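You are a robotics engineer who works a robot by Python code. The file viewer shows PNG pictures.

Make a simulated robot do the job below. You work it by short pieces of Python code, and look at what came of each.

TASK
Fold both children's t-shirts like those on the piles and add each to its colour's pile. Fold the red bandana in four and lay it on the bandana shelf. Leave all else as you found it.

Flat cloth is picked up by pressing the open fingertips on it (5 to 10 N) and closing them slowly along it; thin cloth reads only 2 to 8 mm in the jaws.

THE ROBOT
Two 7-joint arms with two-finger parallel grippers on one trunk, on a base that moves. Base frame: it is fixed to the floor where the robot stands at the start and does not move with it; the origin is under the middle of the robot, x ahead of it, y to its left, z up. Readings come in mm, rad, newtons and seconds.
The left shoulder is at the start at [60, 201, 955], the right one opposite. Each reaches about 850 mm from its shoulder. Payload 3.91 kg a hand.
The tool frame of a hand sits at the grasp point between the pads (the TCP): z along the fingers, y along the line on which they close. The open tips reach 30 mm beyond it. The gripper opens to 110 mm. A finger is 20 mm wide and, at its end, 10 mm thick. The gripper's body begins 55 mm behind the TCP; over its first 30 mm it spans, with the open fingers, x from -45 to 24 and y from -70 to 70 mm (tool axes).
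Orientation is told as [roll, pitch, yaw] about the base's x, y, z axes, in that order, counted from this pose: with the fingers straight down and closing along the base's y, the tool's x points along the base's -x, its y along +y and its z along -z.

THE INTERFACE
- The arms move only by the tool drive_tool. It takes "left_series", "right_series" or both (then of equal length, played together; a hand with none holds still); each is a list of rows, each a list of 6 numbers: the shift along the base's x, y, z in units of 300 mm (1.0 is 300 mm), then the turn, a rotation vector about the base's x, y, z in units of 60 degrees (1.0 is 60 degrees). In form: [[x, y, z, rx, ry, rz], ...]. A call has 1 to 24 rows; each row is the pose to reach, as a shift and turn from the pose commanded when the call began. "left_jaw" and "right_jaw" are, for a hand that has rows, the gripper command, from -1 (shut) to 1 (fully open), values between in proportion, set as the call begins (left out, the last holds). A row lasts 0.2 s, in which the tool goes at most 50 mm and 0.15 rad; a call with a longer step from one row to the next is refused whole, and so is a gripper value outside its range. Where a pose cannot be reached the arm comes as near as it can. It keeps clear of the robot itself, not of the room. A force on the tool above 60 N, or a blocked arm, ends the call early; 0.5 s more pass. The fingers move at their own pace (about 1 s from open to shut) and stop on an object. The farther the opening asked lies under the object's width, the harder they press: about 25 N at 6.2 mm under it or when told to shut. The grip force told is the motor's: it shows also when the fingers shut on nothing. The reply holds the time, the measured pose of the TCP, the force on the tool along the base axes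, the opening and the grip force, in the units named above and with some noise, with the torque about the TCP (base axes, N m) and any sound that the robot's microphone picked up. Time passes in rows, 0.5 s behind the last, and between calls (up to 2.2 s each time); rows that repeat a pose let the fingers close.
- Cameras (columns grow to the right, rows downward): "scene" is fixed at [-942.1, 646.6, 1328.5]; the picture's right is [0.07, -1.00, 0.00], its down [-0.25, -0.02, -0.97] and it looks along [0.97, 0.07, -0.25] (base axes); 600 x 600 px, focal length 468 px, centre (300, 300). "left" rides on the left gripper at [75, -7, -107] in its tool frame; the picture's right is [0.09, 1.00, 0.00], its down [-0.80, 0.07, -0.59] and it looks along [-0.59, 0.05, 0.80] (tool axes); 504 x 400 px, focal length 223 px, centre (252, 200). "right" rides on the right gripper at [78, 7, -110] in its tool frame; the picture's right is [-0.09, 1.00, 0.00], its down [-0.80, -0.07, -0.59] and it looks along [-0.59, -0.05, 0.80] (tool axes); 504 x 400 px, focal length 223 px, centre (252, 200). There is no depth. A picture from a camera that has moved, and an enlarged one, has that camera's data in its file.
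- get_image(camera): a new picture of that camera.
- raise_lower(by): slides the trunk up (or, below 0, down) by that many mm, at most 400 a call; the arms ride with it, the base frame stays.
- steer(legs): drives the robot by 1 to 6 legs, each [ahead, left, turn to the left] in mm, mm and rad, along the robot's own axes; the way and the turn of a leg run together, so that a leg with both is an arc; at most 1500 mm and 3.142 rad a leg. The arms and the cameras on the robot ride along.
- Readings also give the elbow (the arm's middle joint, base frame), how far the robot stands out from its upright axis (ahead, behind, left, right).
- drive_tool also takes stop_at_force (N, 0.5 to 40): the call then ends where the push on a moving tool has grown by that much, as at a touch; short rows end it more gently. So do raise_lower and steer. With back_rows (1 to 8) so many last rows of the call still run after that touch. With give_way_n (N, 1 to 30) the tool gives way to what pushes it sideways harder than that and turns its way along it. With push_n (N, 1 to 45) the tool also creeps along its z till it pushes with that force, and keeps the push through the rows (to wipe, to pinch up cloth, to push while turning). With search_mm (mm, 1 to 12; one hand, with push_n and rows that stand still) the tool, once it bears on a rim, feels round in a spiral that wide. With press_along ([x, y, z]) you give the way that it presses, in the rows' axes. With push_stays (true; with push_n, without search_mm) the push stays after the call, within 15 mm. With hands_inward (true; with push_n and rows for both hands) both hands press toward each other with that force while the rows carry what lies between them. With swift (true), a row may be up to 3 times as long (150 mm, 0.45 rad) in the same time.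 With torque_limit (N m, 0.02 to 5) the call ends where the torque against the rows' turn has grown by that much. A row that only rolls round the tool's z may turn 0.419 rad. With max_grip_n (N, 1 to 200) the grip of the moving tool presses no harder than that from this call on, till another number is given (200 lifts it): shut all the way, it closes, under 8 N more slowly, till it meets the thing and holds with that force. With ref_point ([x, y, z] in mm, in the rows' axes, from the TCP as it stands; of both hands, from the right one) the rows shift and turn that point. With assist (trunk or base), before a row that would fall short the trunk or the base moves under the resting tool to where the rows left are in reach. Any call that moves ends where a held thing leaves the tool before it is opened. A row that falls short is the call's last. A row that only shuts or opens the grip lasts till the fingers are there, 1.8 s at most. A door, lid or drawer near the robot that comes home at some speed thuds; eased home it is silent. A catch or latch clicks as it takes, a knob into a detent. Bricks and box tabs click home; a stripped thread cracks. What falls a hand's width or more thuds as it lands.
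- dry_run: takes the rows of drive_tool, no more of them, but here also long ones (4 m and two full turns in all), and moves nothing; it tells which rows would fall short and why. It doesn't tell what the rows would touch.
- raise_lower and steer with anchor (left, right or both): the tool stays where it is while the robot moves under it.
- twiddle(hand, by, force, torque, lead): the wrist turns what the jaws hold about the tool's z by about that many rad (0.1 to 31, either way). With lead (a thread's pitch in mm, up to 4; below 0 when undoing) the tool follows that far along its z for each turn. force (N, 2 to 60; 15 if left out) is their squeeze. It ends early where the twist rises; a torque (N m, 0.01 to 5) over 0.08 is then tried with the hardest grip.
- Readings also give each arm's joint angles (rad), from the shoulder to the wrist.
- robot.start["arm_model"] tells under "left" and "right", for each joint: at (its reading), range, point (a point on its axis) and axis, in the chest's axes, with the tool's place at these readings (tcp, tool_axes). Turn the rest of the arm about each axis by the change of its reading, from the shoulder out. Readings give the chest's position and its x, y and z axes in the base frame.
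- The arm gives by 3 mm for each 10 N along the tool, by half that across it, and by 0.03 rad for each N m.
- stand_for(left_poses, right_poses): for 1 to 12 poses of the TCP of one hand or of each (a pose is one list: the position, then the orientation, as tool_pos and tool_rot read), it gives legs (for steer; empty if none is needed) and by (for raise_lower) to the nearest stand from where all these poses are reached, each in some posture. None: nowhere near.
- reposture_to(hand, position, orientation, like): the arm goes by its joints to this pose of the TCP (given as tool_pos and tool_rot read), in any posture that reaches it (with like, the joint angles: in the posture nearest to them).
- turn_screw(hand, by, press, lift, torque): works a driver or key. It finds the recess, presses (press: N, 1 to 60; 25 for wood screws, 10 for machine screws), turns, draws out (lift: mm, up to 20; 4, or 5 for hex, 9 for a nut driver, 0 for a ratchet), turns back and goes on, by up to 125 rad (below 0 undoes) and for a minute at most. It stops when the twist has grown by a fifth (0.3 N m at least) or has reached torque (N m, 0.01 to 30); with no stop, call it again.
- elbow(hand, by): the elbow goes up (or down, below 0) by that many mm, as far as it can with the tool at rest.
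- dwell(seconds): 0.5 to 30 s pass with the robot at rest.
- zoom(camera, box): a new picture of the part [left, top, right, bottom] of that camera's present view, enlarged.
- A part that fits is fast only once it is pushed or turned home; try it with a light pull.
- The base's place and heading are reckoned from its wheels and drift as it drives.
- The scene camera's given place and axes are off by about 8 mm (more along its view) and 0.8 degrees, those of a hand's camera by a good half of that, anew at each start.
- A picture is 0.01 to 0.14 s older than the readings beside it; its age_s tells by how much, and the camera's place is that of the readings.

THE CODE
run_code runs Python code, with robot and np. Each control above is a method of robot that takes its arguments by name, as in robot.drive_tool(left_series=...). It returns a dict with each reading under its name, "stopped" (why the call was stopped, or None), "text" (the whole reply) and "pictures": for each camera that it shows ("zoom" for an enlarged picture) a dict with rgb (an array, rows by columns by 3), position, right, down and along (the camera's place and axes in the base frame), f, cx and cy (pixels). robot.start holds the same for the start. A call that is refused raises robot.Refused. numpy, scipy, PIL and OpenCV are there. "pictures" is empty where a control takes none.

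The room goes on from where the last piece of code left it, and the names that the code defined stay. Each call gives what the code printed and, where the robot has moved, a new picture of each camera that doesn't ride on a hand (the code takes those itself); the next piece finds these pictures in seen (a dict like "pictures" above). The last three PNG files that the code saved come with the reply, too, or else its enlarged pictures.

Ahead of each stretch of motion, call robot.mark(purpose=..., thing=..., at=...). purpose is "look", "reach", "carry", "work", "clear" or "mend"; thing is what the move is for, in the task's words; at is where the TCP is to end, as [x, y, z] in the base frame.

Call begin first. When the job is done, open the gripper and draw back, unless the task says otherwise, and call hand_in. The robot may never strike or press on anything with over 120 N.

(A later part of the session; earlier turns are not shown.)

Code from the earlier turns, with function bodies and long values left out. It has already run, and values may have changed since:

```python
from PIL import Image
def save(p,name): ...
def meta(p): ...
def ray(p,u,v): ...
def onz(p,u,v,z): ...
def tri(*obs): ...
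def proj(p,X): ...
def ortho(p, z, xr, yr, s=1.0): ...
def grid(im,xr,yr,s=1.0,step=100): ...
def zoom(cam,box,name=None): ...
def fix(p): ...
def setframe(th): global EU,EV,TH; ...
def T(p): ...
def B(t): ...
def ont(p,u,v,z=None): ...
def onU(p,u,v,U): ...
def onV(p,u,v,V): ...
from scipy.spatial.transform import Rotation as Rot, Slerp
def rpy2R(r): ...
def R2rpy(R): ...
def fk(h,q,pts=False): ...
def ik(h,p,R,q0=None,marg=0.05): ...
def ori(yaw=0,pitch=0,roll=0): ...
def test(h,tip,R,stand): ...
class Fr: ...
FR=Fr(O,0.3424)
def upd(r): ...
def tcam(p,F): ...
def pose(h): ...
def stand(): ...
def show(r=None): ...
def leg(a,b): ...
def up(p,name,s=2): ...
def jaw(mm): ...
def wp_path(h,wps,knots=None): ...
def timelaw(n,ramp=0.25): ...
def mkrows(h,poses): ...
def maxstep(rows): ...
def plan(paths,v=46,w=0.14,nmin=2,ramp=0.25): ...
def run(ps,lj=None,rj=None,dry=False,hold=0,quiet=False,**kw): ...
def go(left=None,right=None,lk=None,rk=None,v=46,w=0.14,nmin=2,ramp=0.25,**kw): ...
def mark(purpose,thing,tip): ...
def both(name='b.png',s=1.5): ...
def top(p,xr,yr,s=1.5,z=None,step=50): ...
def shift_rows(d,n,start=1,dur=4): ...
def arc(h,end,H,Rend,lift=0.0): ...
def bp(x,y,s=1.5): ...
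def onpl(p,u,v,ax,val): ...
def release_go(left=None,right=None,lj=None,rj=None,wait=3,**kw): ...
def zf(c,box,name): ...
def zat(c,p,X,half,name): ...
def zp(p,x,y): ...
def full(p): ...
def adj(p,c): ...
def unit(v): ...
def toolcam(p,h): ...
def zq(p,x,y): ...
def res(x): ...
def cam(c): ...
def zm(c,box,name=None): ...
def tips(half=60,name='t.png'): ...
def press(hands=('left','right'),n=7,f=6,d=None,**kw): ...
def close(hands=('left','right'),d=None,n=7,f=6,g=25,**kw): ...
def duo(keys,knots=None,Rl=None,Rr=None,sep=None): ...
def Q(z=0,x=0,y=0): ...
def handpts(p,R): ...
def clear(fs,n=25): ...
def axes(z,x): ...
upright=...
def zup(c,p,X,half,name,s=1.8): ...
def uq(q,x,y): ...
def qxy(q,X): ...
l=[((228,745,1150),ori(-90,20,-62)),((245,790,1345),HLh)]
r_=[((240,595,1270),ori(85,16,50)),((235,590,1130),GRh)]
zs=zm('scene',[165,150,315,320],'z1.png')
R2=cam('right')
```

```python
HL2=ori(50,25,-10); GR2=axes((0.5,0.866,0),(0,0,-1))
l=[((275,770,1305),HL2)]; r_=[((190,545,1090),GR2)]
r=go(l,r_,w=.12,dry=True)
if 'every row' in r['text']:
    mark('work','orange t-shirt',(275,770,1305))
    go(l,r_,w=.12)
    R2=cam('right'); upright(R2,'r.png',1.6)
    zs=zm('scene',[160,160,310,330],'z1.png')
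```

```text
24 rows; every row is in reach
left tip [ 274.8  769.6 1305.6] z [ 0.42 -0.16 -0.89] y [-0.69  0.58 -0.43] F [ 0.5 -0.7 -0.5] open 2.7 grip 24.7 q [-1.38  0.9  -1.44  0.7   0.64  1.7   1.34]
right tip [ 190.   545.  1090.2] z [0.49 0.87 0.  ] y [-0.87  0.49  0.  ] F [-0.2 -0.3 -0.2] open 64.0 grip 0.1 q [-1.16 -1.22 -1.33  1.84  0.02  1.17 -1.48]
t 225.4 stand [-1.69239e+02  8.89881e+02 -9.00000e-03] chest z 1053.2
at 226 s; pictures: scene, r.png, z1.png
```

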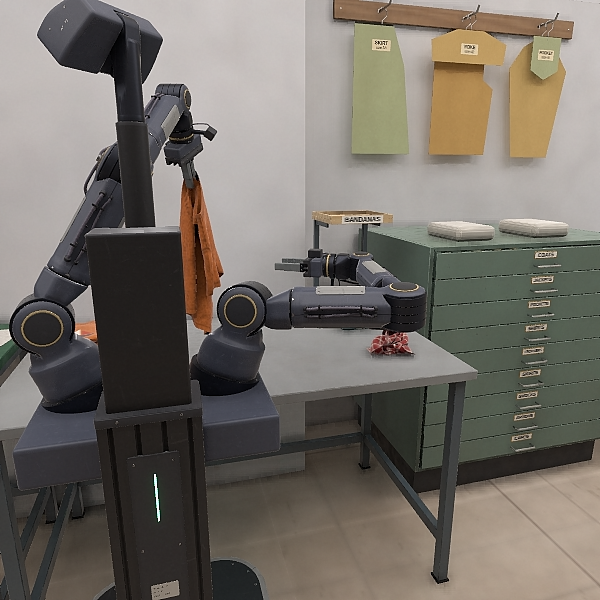

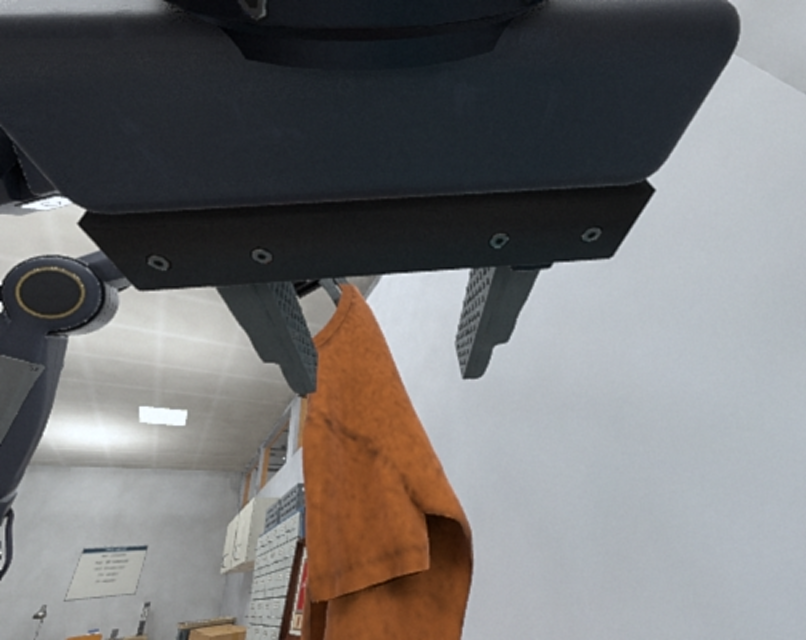

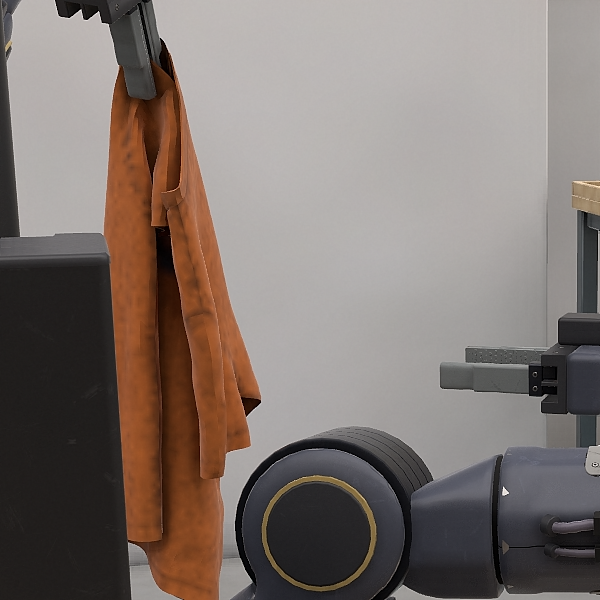

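```python
R2['k']=2;R2['s']=1.6
print('seam',tri(uq(R2,305,400),(zs,192,315)),'sleeve outer',tri(uq(R2,311,602),(zs,203,478)),'sleeve under',tri(uq(R2,427,569),(zs,250,446)))
HL2=ori(95,22,-10)
l=[((275,770,1305),HL2)]; r_=[((195,600,1100),GR2)]
r=go(l,r_,w=.12,dry=True)
if 'every row' in r['text']:
    mark('reach','orange t-shirt',(195,600,1100))
    go(l,r_,w=.12)
    R2=cam('right'); upright(R2,'r.png',1.6); R2['k']=2;R2['s']=1.6
    zs=zm('scene',[160,160,310,330],'z1.png')
```

```text
seam (array([ 204.9,  747.1, 1149.1]), [13.5, 13.5]) sleeve outer (array([ 224.3,  749.8, 1004.2]), [2.1, 2.1]) sleeve under (array([ 299. ,  703.5, 1013.7]), [4.9, 4.9])
9 rows; every row is in reach
left tip [ 274.5  769.9 1304.3] z [ 0.37 -0.16 -0.92] y [-0.92 -0.15 -0.35] F [ 0.4 -0.8 -0.5] open 2.7 grip 25.0 q [-1.32  0.94 -1.52  0.62  0.77  1.8   2.11]
right tip [ 194.8  599.7 1099.7] z [0.5  0.87 0.  ] y [-0.87  0.5   0.  ] F [-0.3 -0.2 -0.3] open 64.0 grip 0.1 q [-1.17 -1.2  -1.3   2.01  0.04  0.98 -1.45]
t 229.9 stand [-1.69239e+02  8.89881e+02 -9.00000e-03] chest z 1053.1
at 231 s; pictures: scene, r.png, z1.png
```

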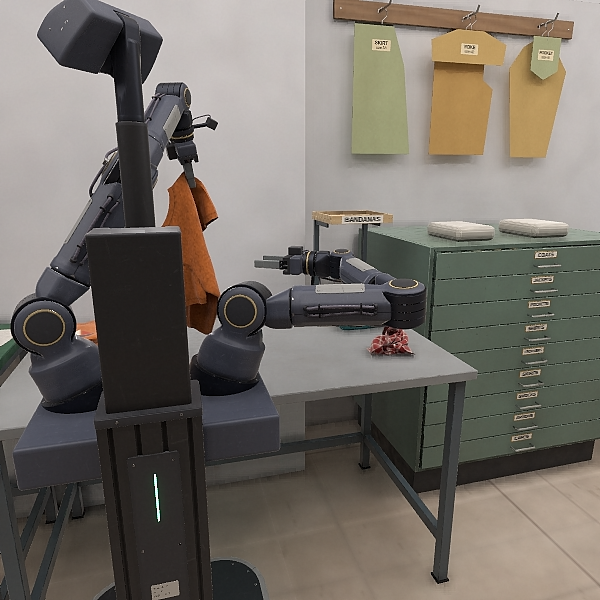

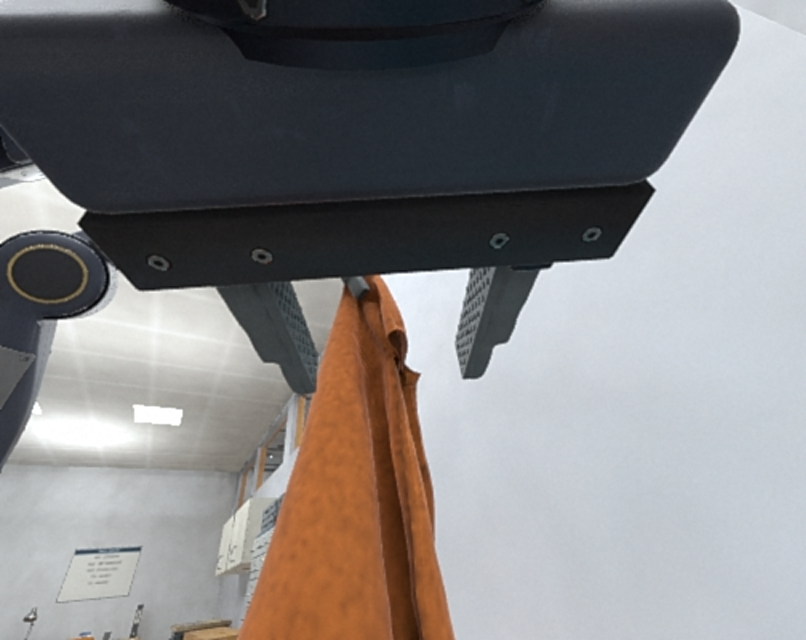

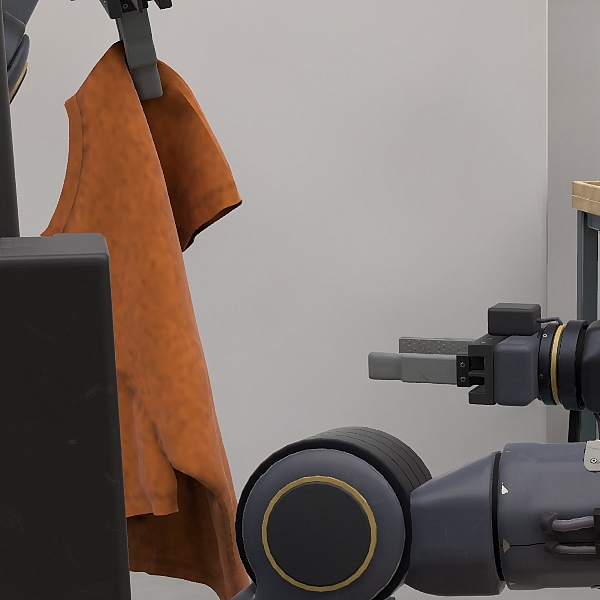

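```python
l=[((250,795,1295),ori(30,10,-6)),((225,815,1288),ori(-35,3,-2)),((212,825,1285),ori(-100,0,3))]
GR3=axes((0.2,0.98,0),(0,0,-1))
r_=[((175,590,1080),GR3)]
r=go(l,r_,w=.175,ramp=.2,dry=True)
if 'every row' in r['text']:
    mark('work','orange t-shirt',(212,825,1285))
    go(l,r_,w=.175,ramp=.2,swift=True)
    R2=cam('right'); upright(R2,'r.png',1.6); R2['k']=2;R2['s']=1.6
    zs=zm('scene',[160,160,310,330],'z1.png')
```

```text
24 rows; left hand would fall short: row 14, 15, 16, 17, 18, 19, 20, 21, 22, 23, 24 (row 14: joint 6 at its end (1 is at the shoulder); short by 3.0 mm and 0.175 rad; the last pose is in reach with the trunk moved by 50.0 mm; with assist the robot looks for a place from which the rows are in reach)
at 233 s; pictures: scene
```

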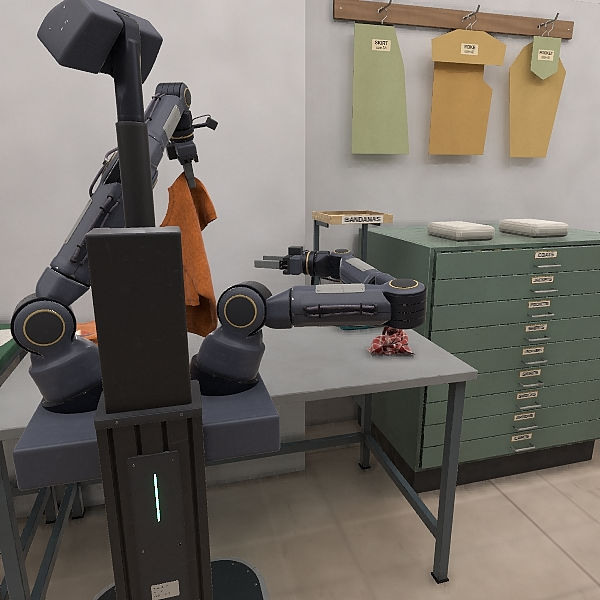

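```python
l=[((250,795,1290),ori(30,14,-6)),((220,820,1278),ori(-35,10,-4)),((205,835,1272),ori(-100,8,-2))]
r=go(l,r_,w=.175,ramp=.2,dry=True)
if 'every row' in r['text']:
    mark('work','orange t-shirt',(205,835,1272))
    go(l,r_,w=.175,ramp=.2,swift=True)
    R2=cam('right'); upright(R2,'r.png',1.6); R2['k']=2;R2['s']=1.6
    zs=zm('scene',[160,160,310,330],'z1.png')
```

```text
24 rows; left hand would fall short: row 21, 22, 23, 24 (row 21: the arm would meet the robot's body; short by 1.0 mm and 2.182 rad; another posture of the arm reaches the last pose; with assist the robot looks for a place from which the rows are in reach)
at 236 s; pictures: scene
```

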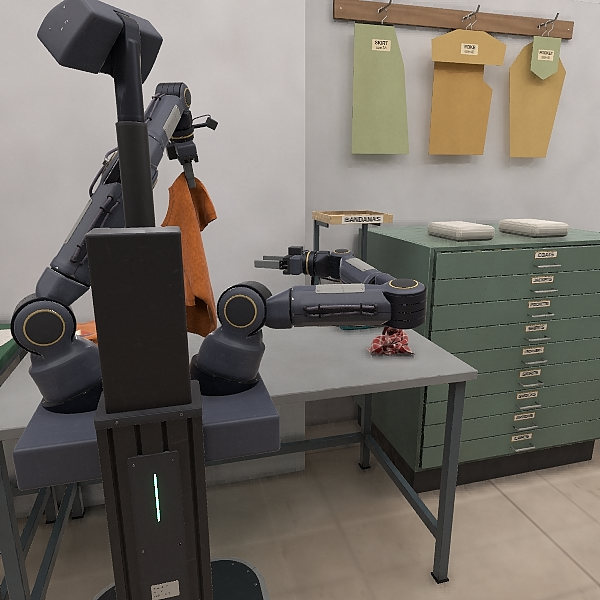

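```python
def mkrows(h,poses):
    p0,R0=pose(h); t0=p0-30*R0[:,2]; rows=[]; last=np.zeros(3)
    for p,R in poses:
        d=FR.R@((p-30*R[:,2])-t0); rv=FR.R@Rot.from_matrix(R@R0.T).as_rotvec(); a=np.linalg.norm(rv)
        if a>1e-6:
            alt=rv/a*(a-2*np.pi)
            if np.linalg.norm(alt-last)<np.linalg.norm(rv-last): rv=alt
        last=rv
        rows.append(np.r_[d/300,rv/(np.pi/3)].tolist())
    return rows
r=go(l,r_,w=.175,ramp=.2,dry=True)
if 'every row' in r['text']:
    mark('work','orange t-shirt',(205,835,1272))
    go(l,r_,w=.175,ramp=.2,swift=True)
    R2=cam('right'); upright(R2,'r.png',1.6); R2['k']=2;R2['s']=1.6
    zs=zm('scene',[160,160,310,330],'z1.png')
```

```text
24 rows; every row is in reach
left tip [ 204.8  835.2 1272.6] z [ 0.13 -0.03 -0.99] y [ 0.98 -0.16  0.14] F [ 0.2 -0.6 -0.3] open 2.7 grip 25.1 q [-1.37  0.64 -0.94  0.9   0.17  1.87 -1.18]
right tip [ 175.3  590.2 1080.2] z [ 0.21  0.98 -0.  ] y [-0.98  0.21  0.  ] F [ 0.   0.  -0.3] open 64.0 grip 0.0 q [-1.33 -1.23 -1.4   1.81  0.    1.35 -1.48]
t 241.7 stand [-1.69239e+02  8.89881e+02 -9.00000e-03] chest z 1053.1
at 243 s; pictures: scene, r.png, z1.png
```

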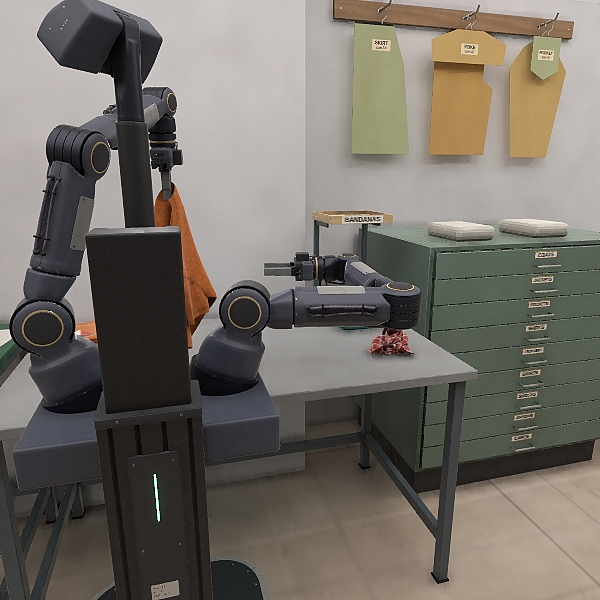

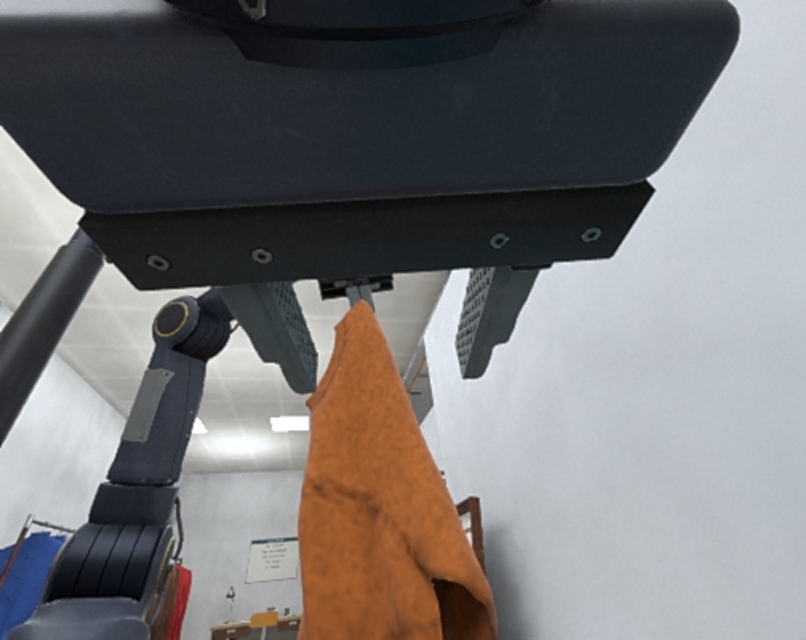

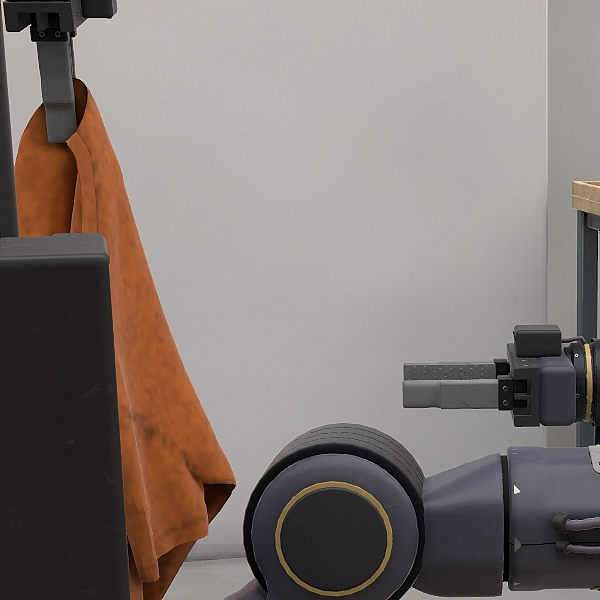

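```python
GR3=axes((0.34,0.94,0),(0,0,-1))
l=[((238,812,1275),ori(-30,14,-12))]; r_=[((175,640,1065),GR3)]
r=go(l,r_,w=.12,dry=True)
if 'every row' in r['text']:
    mark('reach','orange t-shirt',(175,640,1065))
    go(l,r_,w=.12)
    R2=cam('right'); upright(R2,'r.png',1.6); R2['k']=2;R2['s']=1.6
    zs=zm('scene',[160,160,310,330],'z1.png')
```

```text
13 rows; every row is in reach
left tip [ 237.9  811.8 1274.7] z [ 0.24 -0.2  -0.95] y [ 0.49  0.87 -0.06] F [ 0.2 -0.8 -0.5] open 2.7 grip 25.2 q [-1.44  0.7  -1.21  0.96  0.42  1.68 -0.05]
right tip [ 174.5  639.7 1064.8] z [ 0.33  0.94 -0.  ] y [-0.94  0.33  0.  ] F [-0.2 -0.2 -0.4] open 64.0 grip 0.0 q [-1.24 -1.21 -1.44  2.05  0.04  1.06 -1.57]
t 247.7 stand [-1.69239e+02  8.89881e+02 -9.00000e-03] chest z 1054.0
at 249 s; pictures: scene, r.png, z1.png
```

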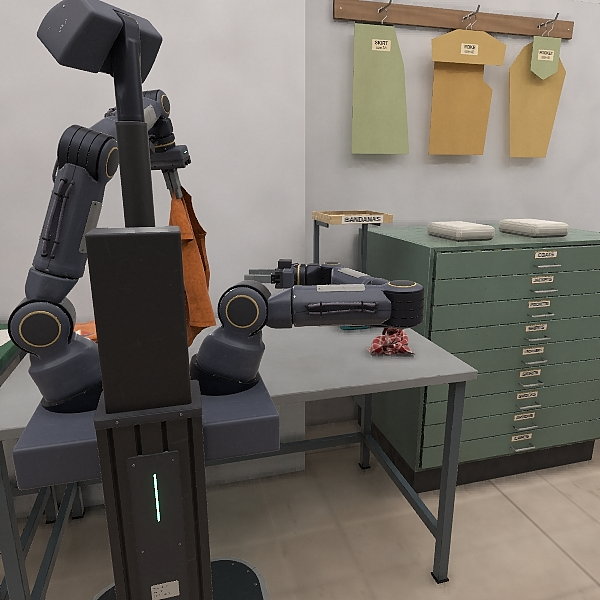

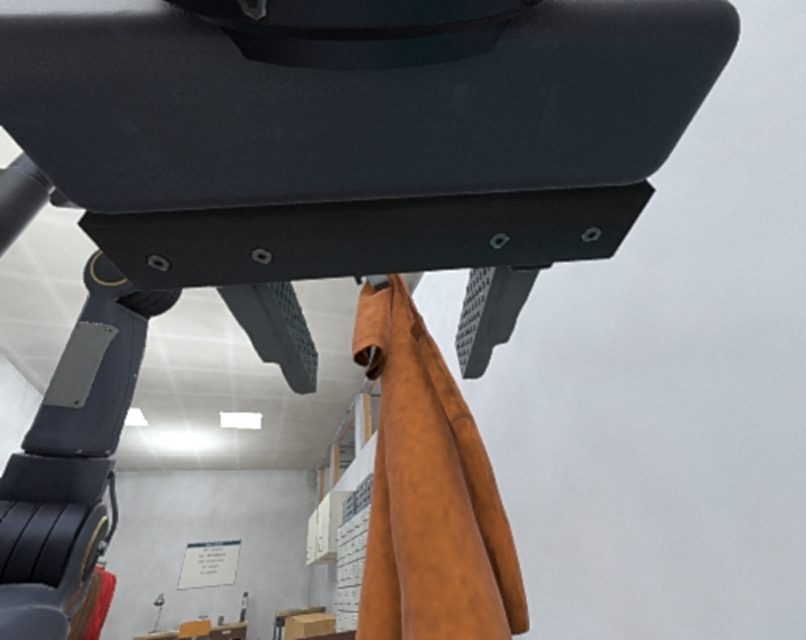

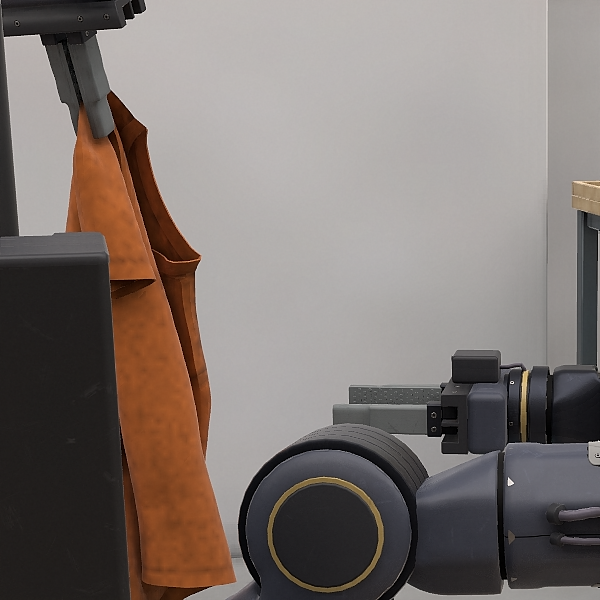

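```python
q1=zup('right',R2,(310,760,1100),100,'z2.png',1.6)
zs=zm('scene',[175,190,265,300],'z1.png')
L2=cam('left'); upright(L2,'l.png',1.6)
```

```text
at 250 s; pictures: z2.png, z1.png, l.png
```

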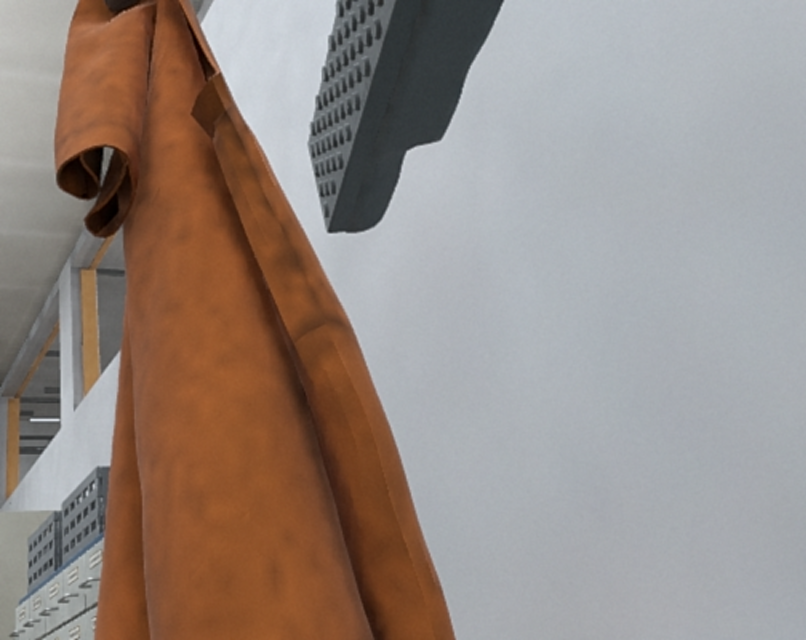

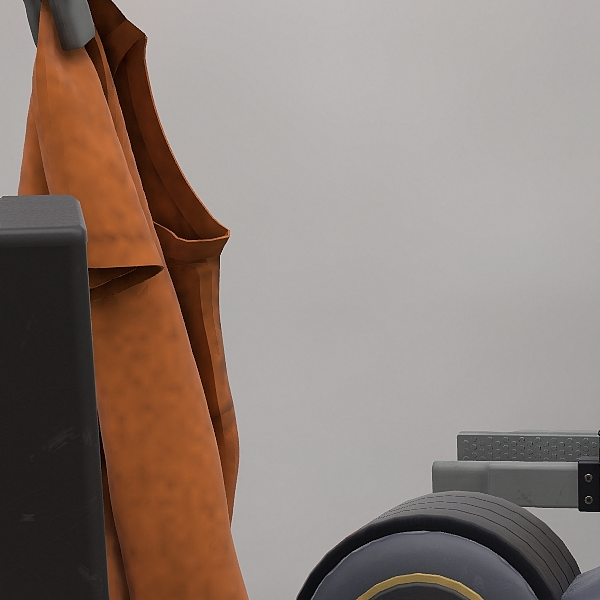

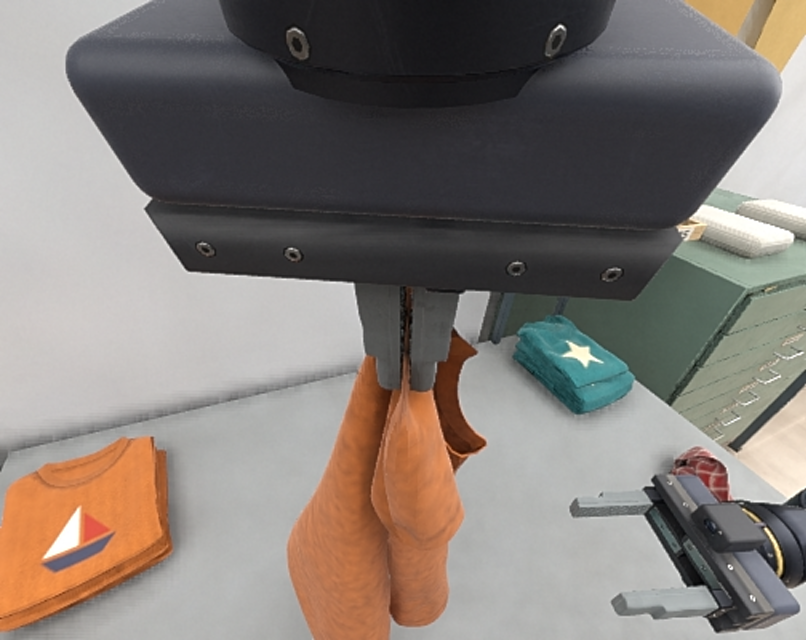

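```python
L2['k']=2;L2['s']=1.6
print('collar tip',tri(uq(q1,205,85),(zs,229,233)),tri(uq(L2,486,442),(zs,229,233)))
print('seam',tri(uq(q1,335,324),(zs,233,408)))
print('above',tri(uq(q1,270,205),(zs,221,320)))
for U in (200,230,260): print('body fold',onpl(zs,213,420,0,U),qxy(q1,onpl(zs,213,420,0,U)))
```

```text
collar tip (array([ 237.9,  741.6, 1177.4]), [0.3, 0.3]) (array([ 242.2,  739.4, 1178.2]), [2.0, 2.0])
seam (array([ 269.7,  740.3, 1084.5]), [3.1, 3.1])
above (array([ 257.9,  745.9, 1131.1]), [0.8, 0.8])
body fold [ 200.   756.8 1088.8] [102. 332.]
body fold [ 230.   754.9 1083.2] [198. 351.]
body fold [ 260.   753.  1077.6] [292. 369.]
at 250 s; pictures: none, as the robot has not moved
```

```python
GR4=axes((0.14,0.99,0),(0,0,-1))
r_=[((250,665,1085),GR4),((265,715,1092),GR4)]
r=go(right=r_,v=30,dry=True)
if 'every row' in r['text']:
    mark('reach','orange t-shirt',(272,762,1092))
    go(right=r_,v=30,rj=40)
    R2=cam('right'); q2=zup('right',R2,(268,735,1088),90,'z2.png',1.6)
    zs=zm('scene',[175,190,265,300],'z1.png')
```

```text
7 rows; every row is in reach
left tip [ 238.3  811.9 1274.7] z [ 0.25 -0.2  -0.95] y [ 0.48  0.87 -0.06] F [ 0.3 -0.9 -0.4] open 2.7 grip 25.4 q [-1.45  0.7  -1.21  0.96  0.42  1.67 -0.05]
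right tip [ 265.2  715.7 1091.7] z [0.14 0.99 0.  ] y [-0.99  0.14  0.  ] F [-0.1 -0.1 -0.2] open 39.8 grip 0.0 q [-1.75 -1.18 -1.55  1.83  0.02  1.   -1.49]
t 252.0 stand [-1.69239e+02  8.89881e+02 -9.00000e-03] chest z 1054.0
at 252 s; pictures: scene, z2.png, z1.png
```

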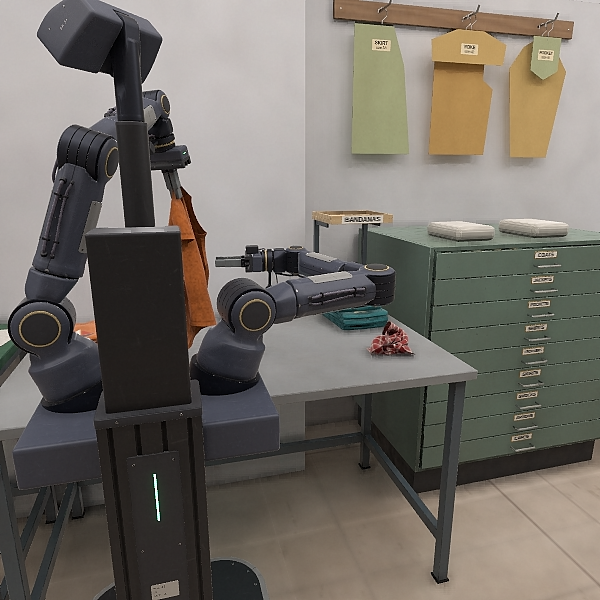

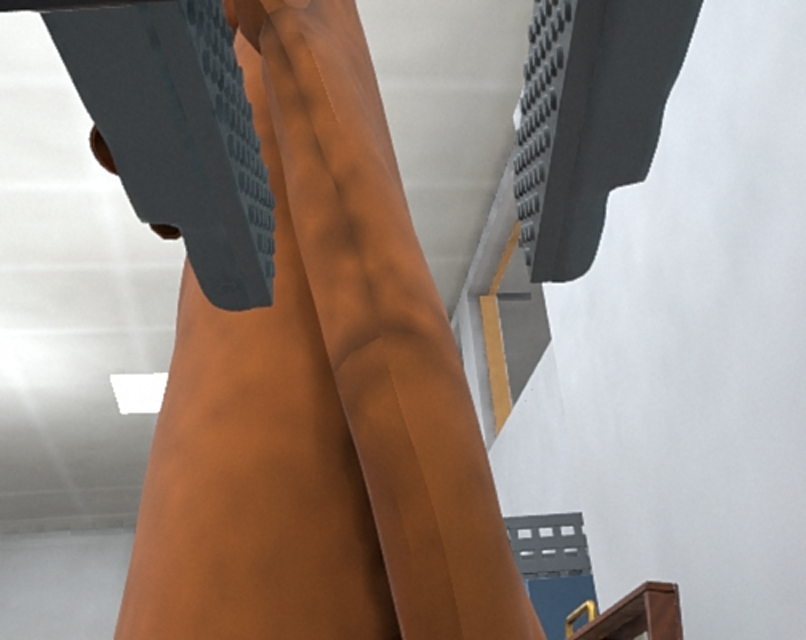

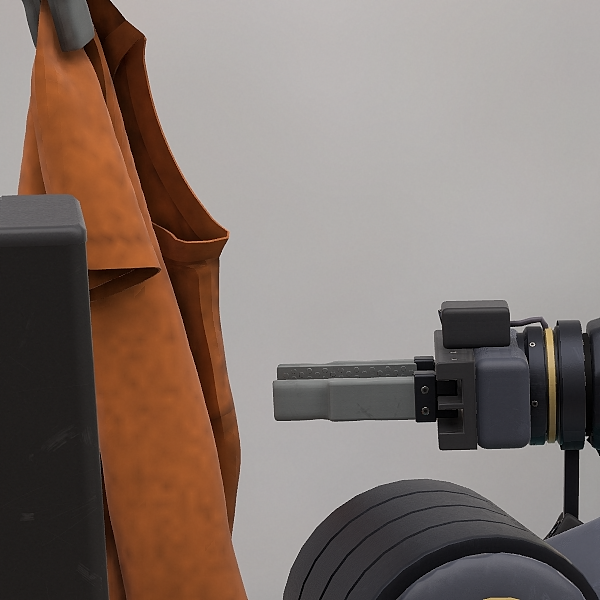

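```python
go(right=[((271,761,1092),GR4)],v=18,quiet=True)
close(('right',),f=0,g=200,n=5)
R2=cam('right'); q2=zup('right',R2,pose('right')[0],110,'z2.png',1.6)
zs=zm('scene',[175,190,265,300],'z1.png')
```

```text
left tip [ 238.4  811.9 1274.7] z [ 0.25 -0.2  -0.95] y [ 0.48  0.87 -0.06] F [ 0.4 -0.9 -0.6] open 2.7 grip 24.4 q [-1.45  0.7  -1.21  0.96  0.42  1.67 -0.05]
right tip [ 271.7  761.2 1092.5] z [ 0.15  0.99 -0.  ] y [-0.99  0.15  0.  ] F [-0.  -0.4 -0.3] open 2.3 grip 24.8 q [-1.84 -1.17 -1.58  1.89  0.03  0.85 -1.5 ]
t 255.4 stand [-1.69239e+02  8.89881e+02 -9.00000e-03] chest z 1054.0
at 257 s; pictures: scene, z2.png, z1.png
```

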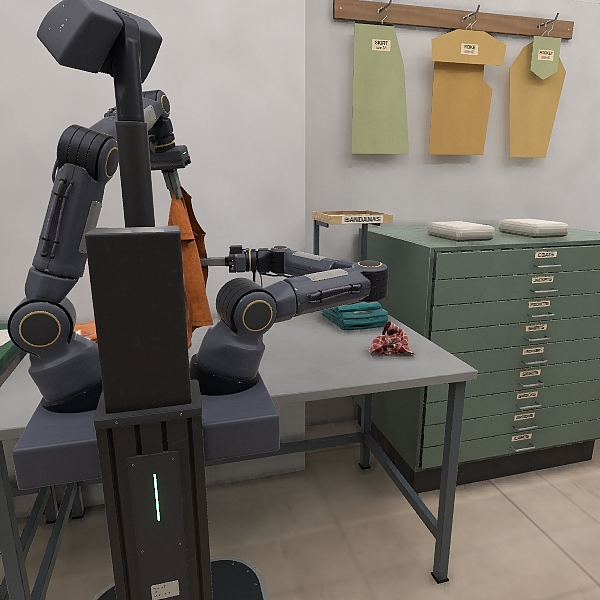

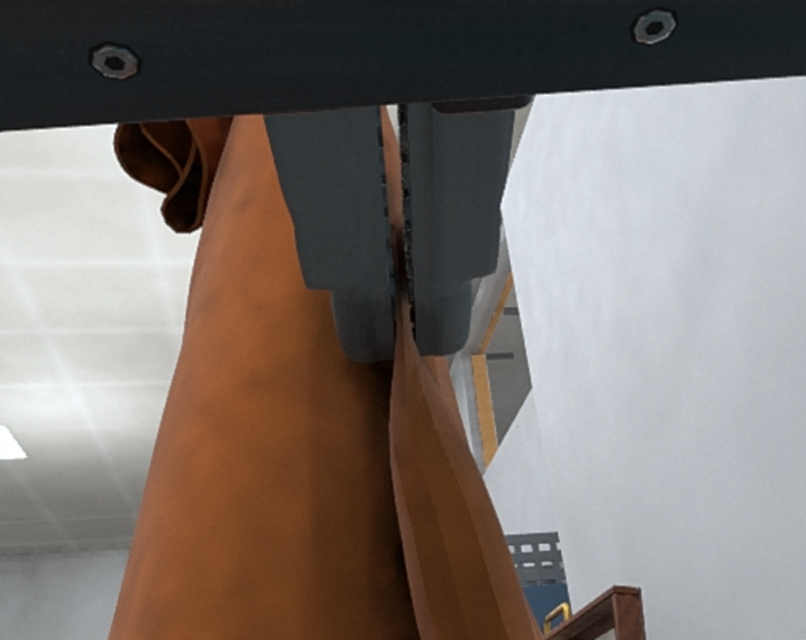

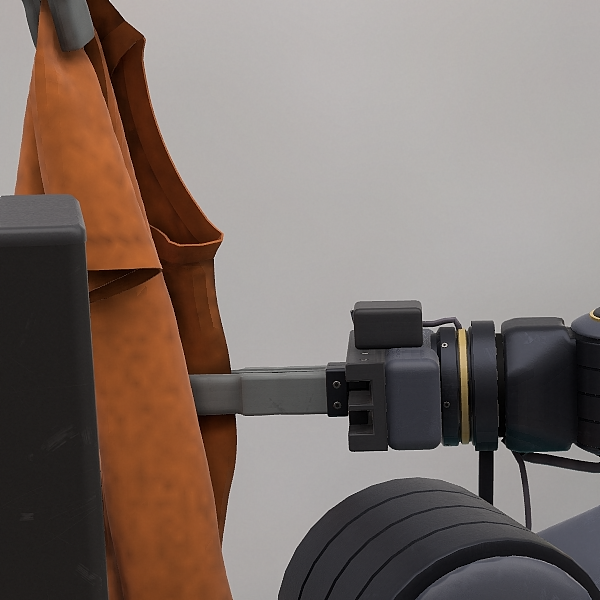

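```python
SL=ori(-90,50,0);SRr=ori(90,50,0)
l=[((310,890,1285),ori(-62,30,-8)),((420,937,1295),SL)]; r_=[((330,715,1190),ori(90,25,50)),((420,693,1295),SRr)]
r=go(l,r_,lk=[.5,1],rk=[.5,1],w=.13,dry=True)
if 'every row' in r['text']:
    mark('work','orange t-shirt',(420,937,1295))
    go(l,r_,lk=[.5,1],rk=[.5,1],w=.13)
    L2,R2=both()
    zs=zm('scene',[110,150,300,350],'z1.png')
```

```text
19 rows; right hand would fall short: row 15, 16, 17, 18, 19 (row 15: joint 1 at its end (1 is at the shoulder); short by 11.0 mm and 0.087 rad; another posture of the arm reaches the last pose; with assist the robot looks for a place from which the rows are in reach)
at 257 s; pictures: scene
```

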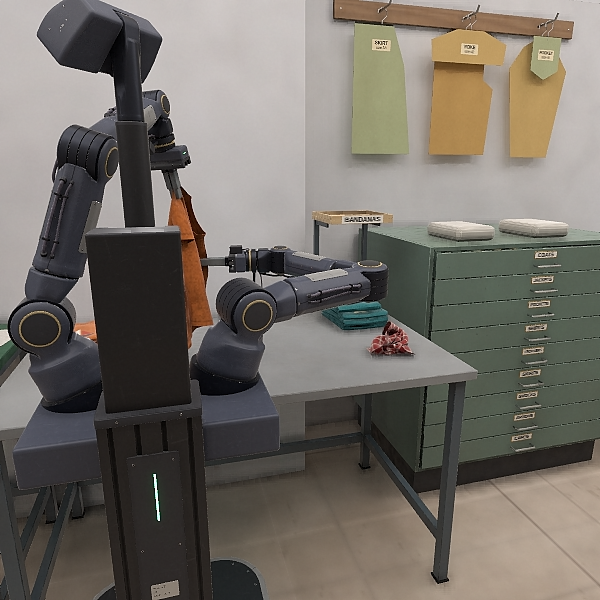

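```python
def tryit(l,r_,k,**kw):
    paths={'left':wp_path('left',l,k),'right':wp_path('right',r_,k)}
    ps=plan(paths,**kw); return run(ps,dry=True)
for U1,V1,Z1,p1,ro in [(270,660,1300,25,30),(240,640,1290,30,20),(220,620,1260,30,20),(280,620,1320,40,10)]:
    l=[((U1+10,V1+215,1295),ori(-70,28,-8)),((420,937,1295),SL),((520,937,1240),ori(-90,58,0))]
    r_=[((U1,V1,Z1),ori(90,p1,ro)),((420,693,1295),SRr),((520,693,1240),ori(90,58,0))]
    print(U1,V1,Z1); tryit(l,r_,[.5,.82,1],w=.13)
```

```text
270 660 1300
21 rows; every row is in reach
240 640 1290
24 rows; every row is in reach
220 620 1260
24 rows; every row is in reach
280 620 1320
28 rows; every row is in reach
at 257 s; pictures: scene
```

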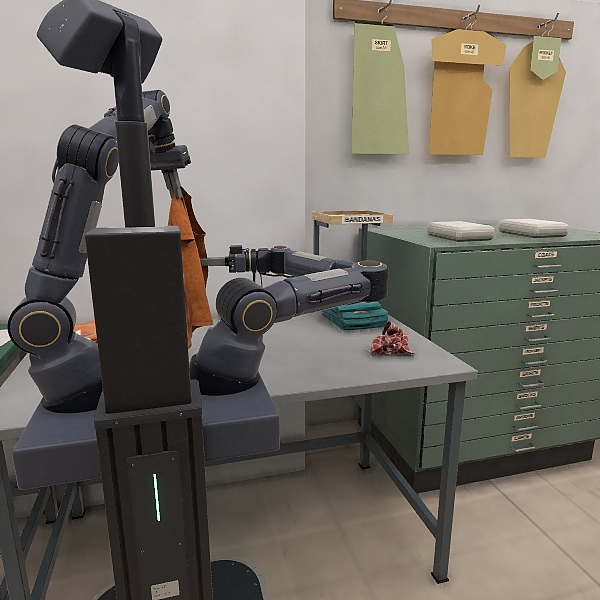

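```python
SL=ori(-90,55,0);SRr=ori(90,55,0)
l=[((280,875,1295),ori(-70,28,-8)),((480,937,1285),SL)]
r_=[((270,660,1300),ori(90,25,30)),((480,693,1285),SRr)]
r=go(l,r_,lk=[.55,1],rk=[.55,1],w=.13,dry=True)
if 'every row' in r['text']:
    mark('work','orange t-shirt',(480,937,1285))
    go(l,r_,lk=[.55,1],rk=[.55,1],w=.13)
    L2,R2=both()
    zs=zm('scene',[110,150,300,350],'z1.png')
```

```text
19 rows; every row is in reach
left tip [ 480.1  937.6 1284.9] z [ 0.82  0.01 -0.58] y [ 0.58 -0.    0.82] F [ 0.5 -1.3  0. ] open 2.7 grip 24.9 q [-1.13  0.68 -1.06  1.07  0.    0.82 -1.28]
right tip [ 479.7  693.6 1284.2] z [ 0.82 -0.   -0.57] y [-0.57 -0.01 -0.82] F [-0.8  0.3 -0.3] open 2.7 grip 25.5 q [-1.02  0.49 -1.14  1.2   0.17  0.74 -1.67]
t 260.9 stand [-1.69239e+02  8.89881e+02 -9.00000e-03] chest z 1053.9
at 262 s; pictures: scene, b.png, z1.png
```

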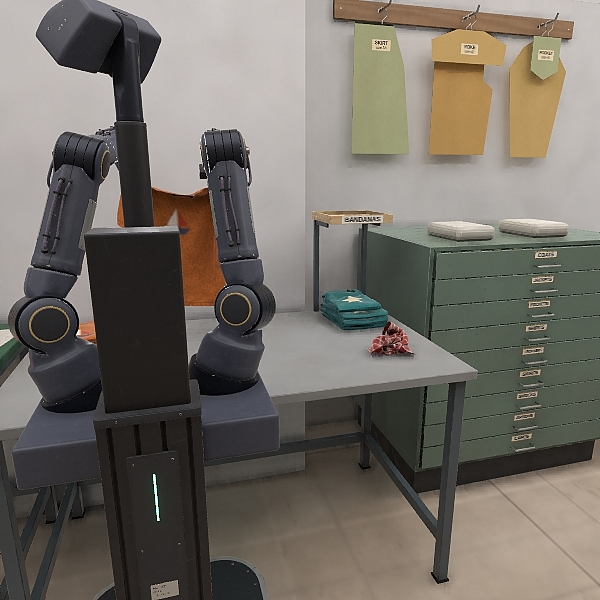

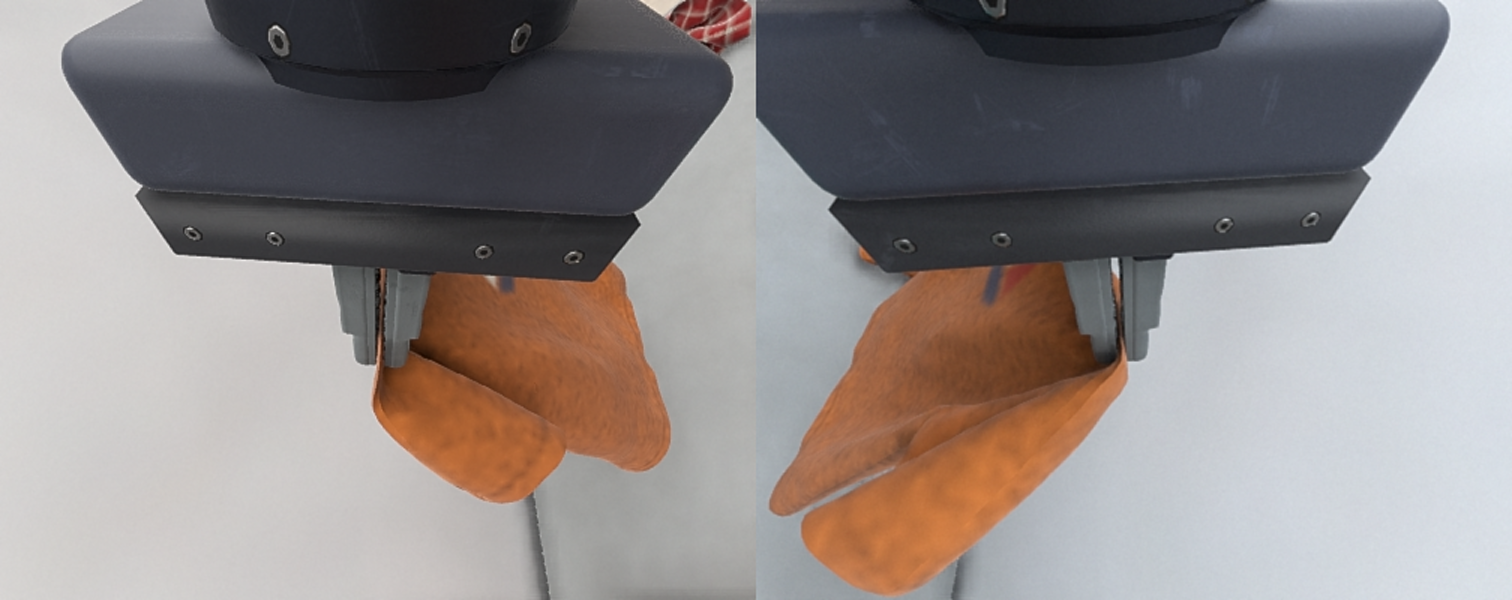

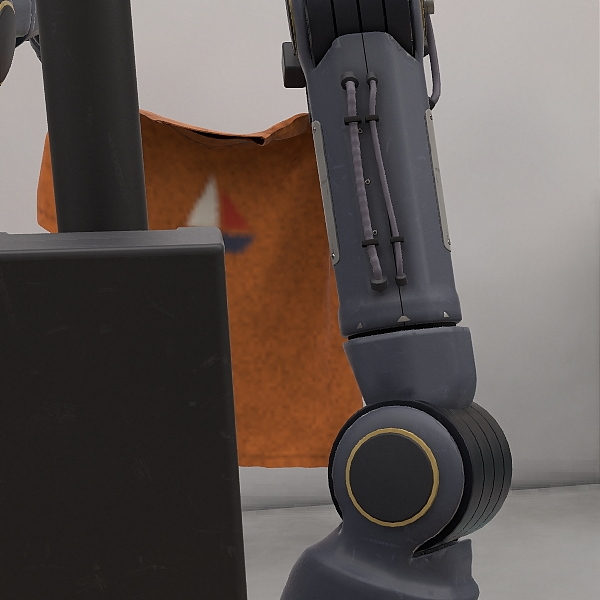

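```python
print('hem z',onpl(zs,280,467,0,490))
keys=[(545,1235,57),(565,1195,58),(470,1095,52),(300,935,38),(185,835,23),(140,797,15)]
l=[((u,815+129,z),ori(-90,p,0)) for u,z,p in keys]; r_=[((u,815-129,z),ori(90,p,0)) for u,z,p in keys]
r=go(l,r_,v=38,ramp=.18,dry=True)
```

```text
hem z [490.  764.4 902.1]
24 rows; every row is in reach
at 264 s; pictures: scene
```

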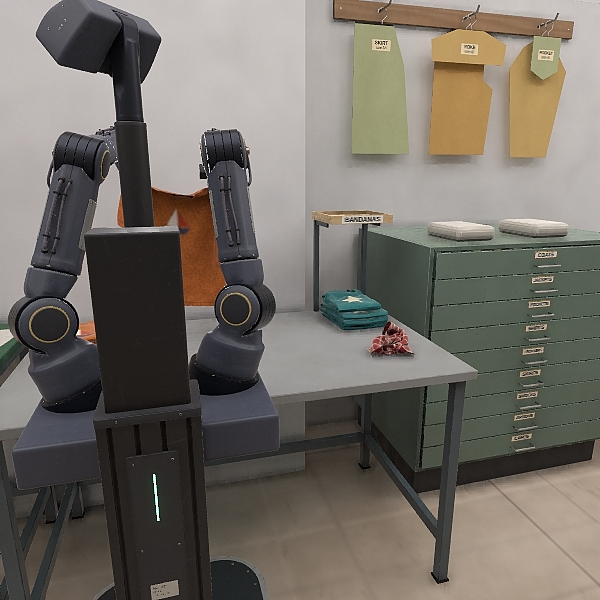

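```python
mark('work','orange t-shirt',(140,944,797))
go(l,r_,v=38,ramp=.18)
L2,R2=both()
```

```text
left tip [140.6 943.6 796.8] z [ 0.26 -0.   -0.97] y [0.97 0.   0.26] F [ 0.4 -1.1 -0.1] open 2.7 grip 24.7 q [-1.11  0.92 -0.54  2.4   0.16 -0.06 -1.02]
right tip [141.  685.1 797.6] z [ 0.26  0.   -0.97] y [-0.97 -0.   -0.26] F [-0.2  0.5 -0.1] open 2.7 grip 25.0 q [-0.4   0.63 -0.52  2.56  0.16 -0.26 -1.77]
t 270.0 stand [-1.69239e+02  8.89881e+02 -9.00000e-03] chest z 1053.7
at 270 s; pictures: scene, b.png
```

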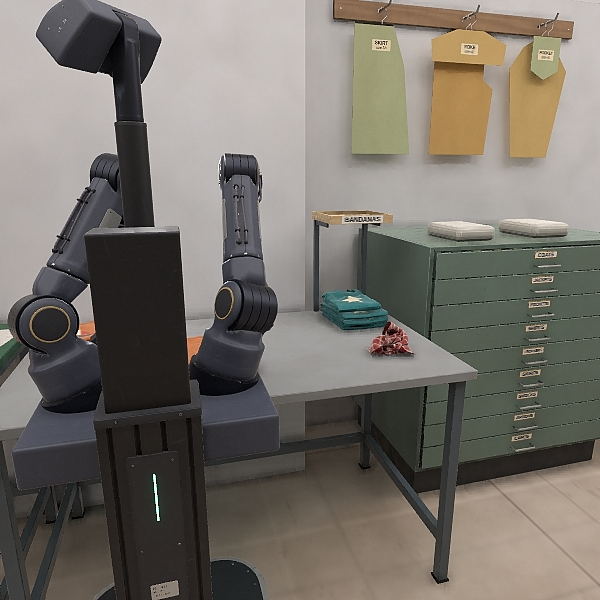

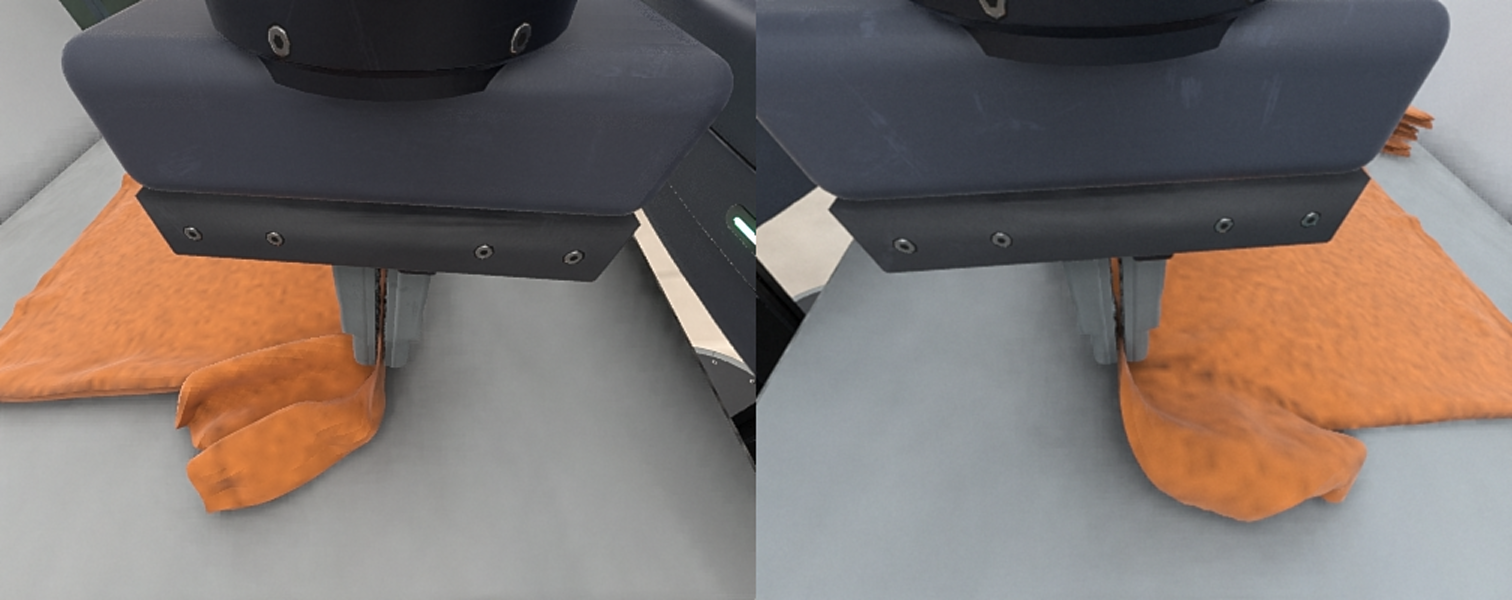

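```python
l=[((116,944,796),ori(-90,5,0)),((108,950,825),ori(-90,1,0)),((270,1005,975),ori(-90,0,0))]
r_=[((116,686,796),ori(90,5,0)),((108,680,825),ori(90,1,0)),((270,625,975),ori(90,0,0))]
r=release_go(l,r_,v=40,dry=True)
if 'every row' in r['text']:
    mark('clear','orange t-shirt',(270,1005,975))
    release_go(l,r_,lj=16,rj=16,v=40,wait=2)
    L2,R2=both()
    Image.fromarray(np.hstack([top(L2,(50,620),(780,1130),1.6),top(R2,(50,620),(500,850),1.6)])).save('o.png')
```

```text
16 rows; every row is in reach
left tip [ 269.6 1005.4  974.8] z [ 0.  0. -1.] y [ 1. -0.  0.] F [ 0.2 -0.7  0. ] open 15.6 grip 0.0 q [-0.91  0.56 -0.76  1.76  0.04  1.03 -1.38]
right tip [268.7 624.9 974.8] z [-0. -0. -1.] y [-1.  0.  0.] F [ 0.   0.3 -0.1] open 15.6 grip 0.0 q [-0.77  0.5  -1.05  1.77  0.1   1.03 -1.82]
t 274.3 stand [-1.69333e+02  8.89914e+02 -9.00000e-03] chest z 1053.3
at 274 s; pictures: scene, b.png, o.png
```

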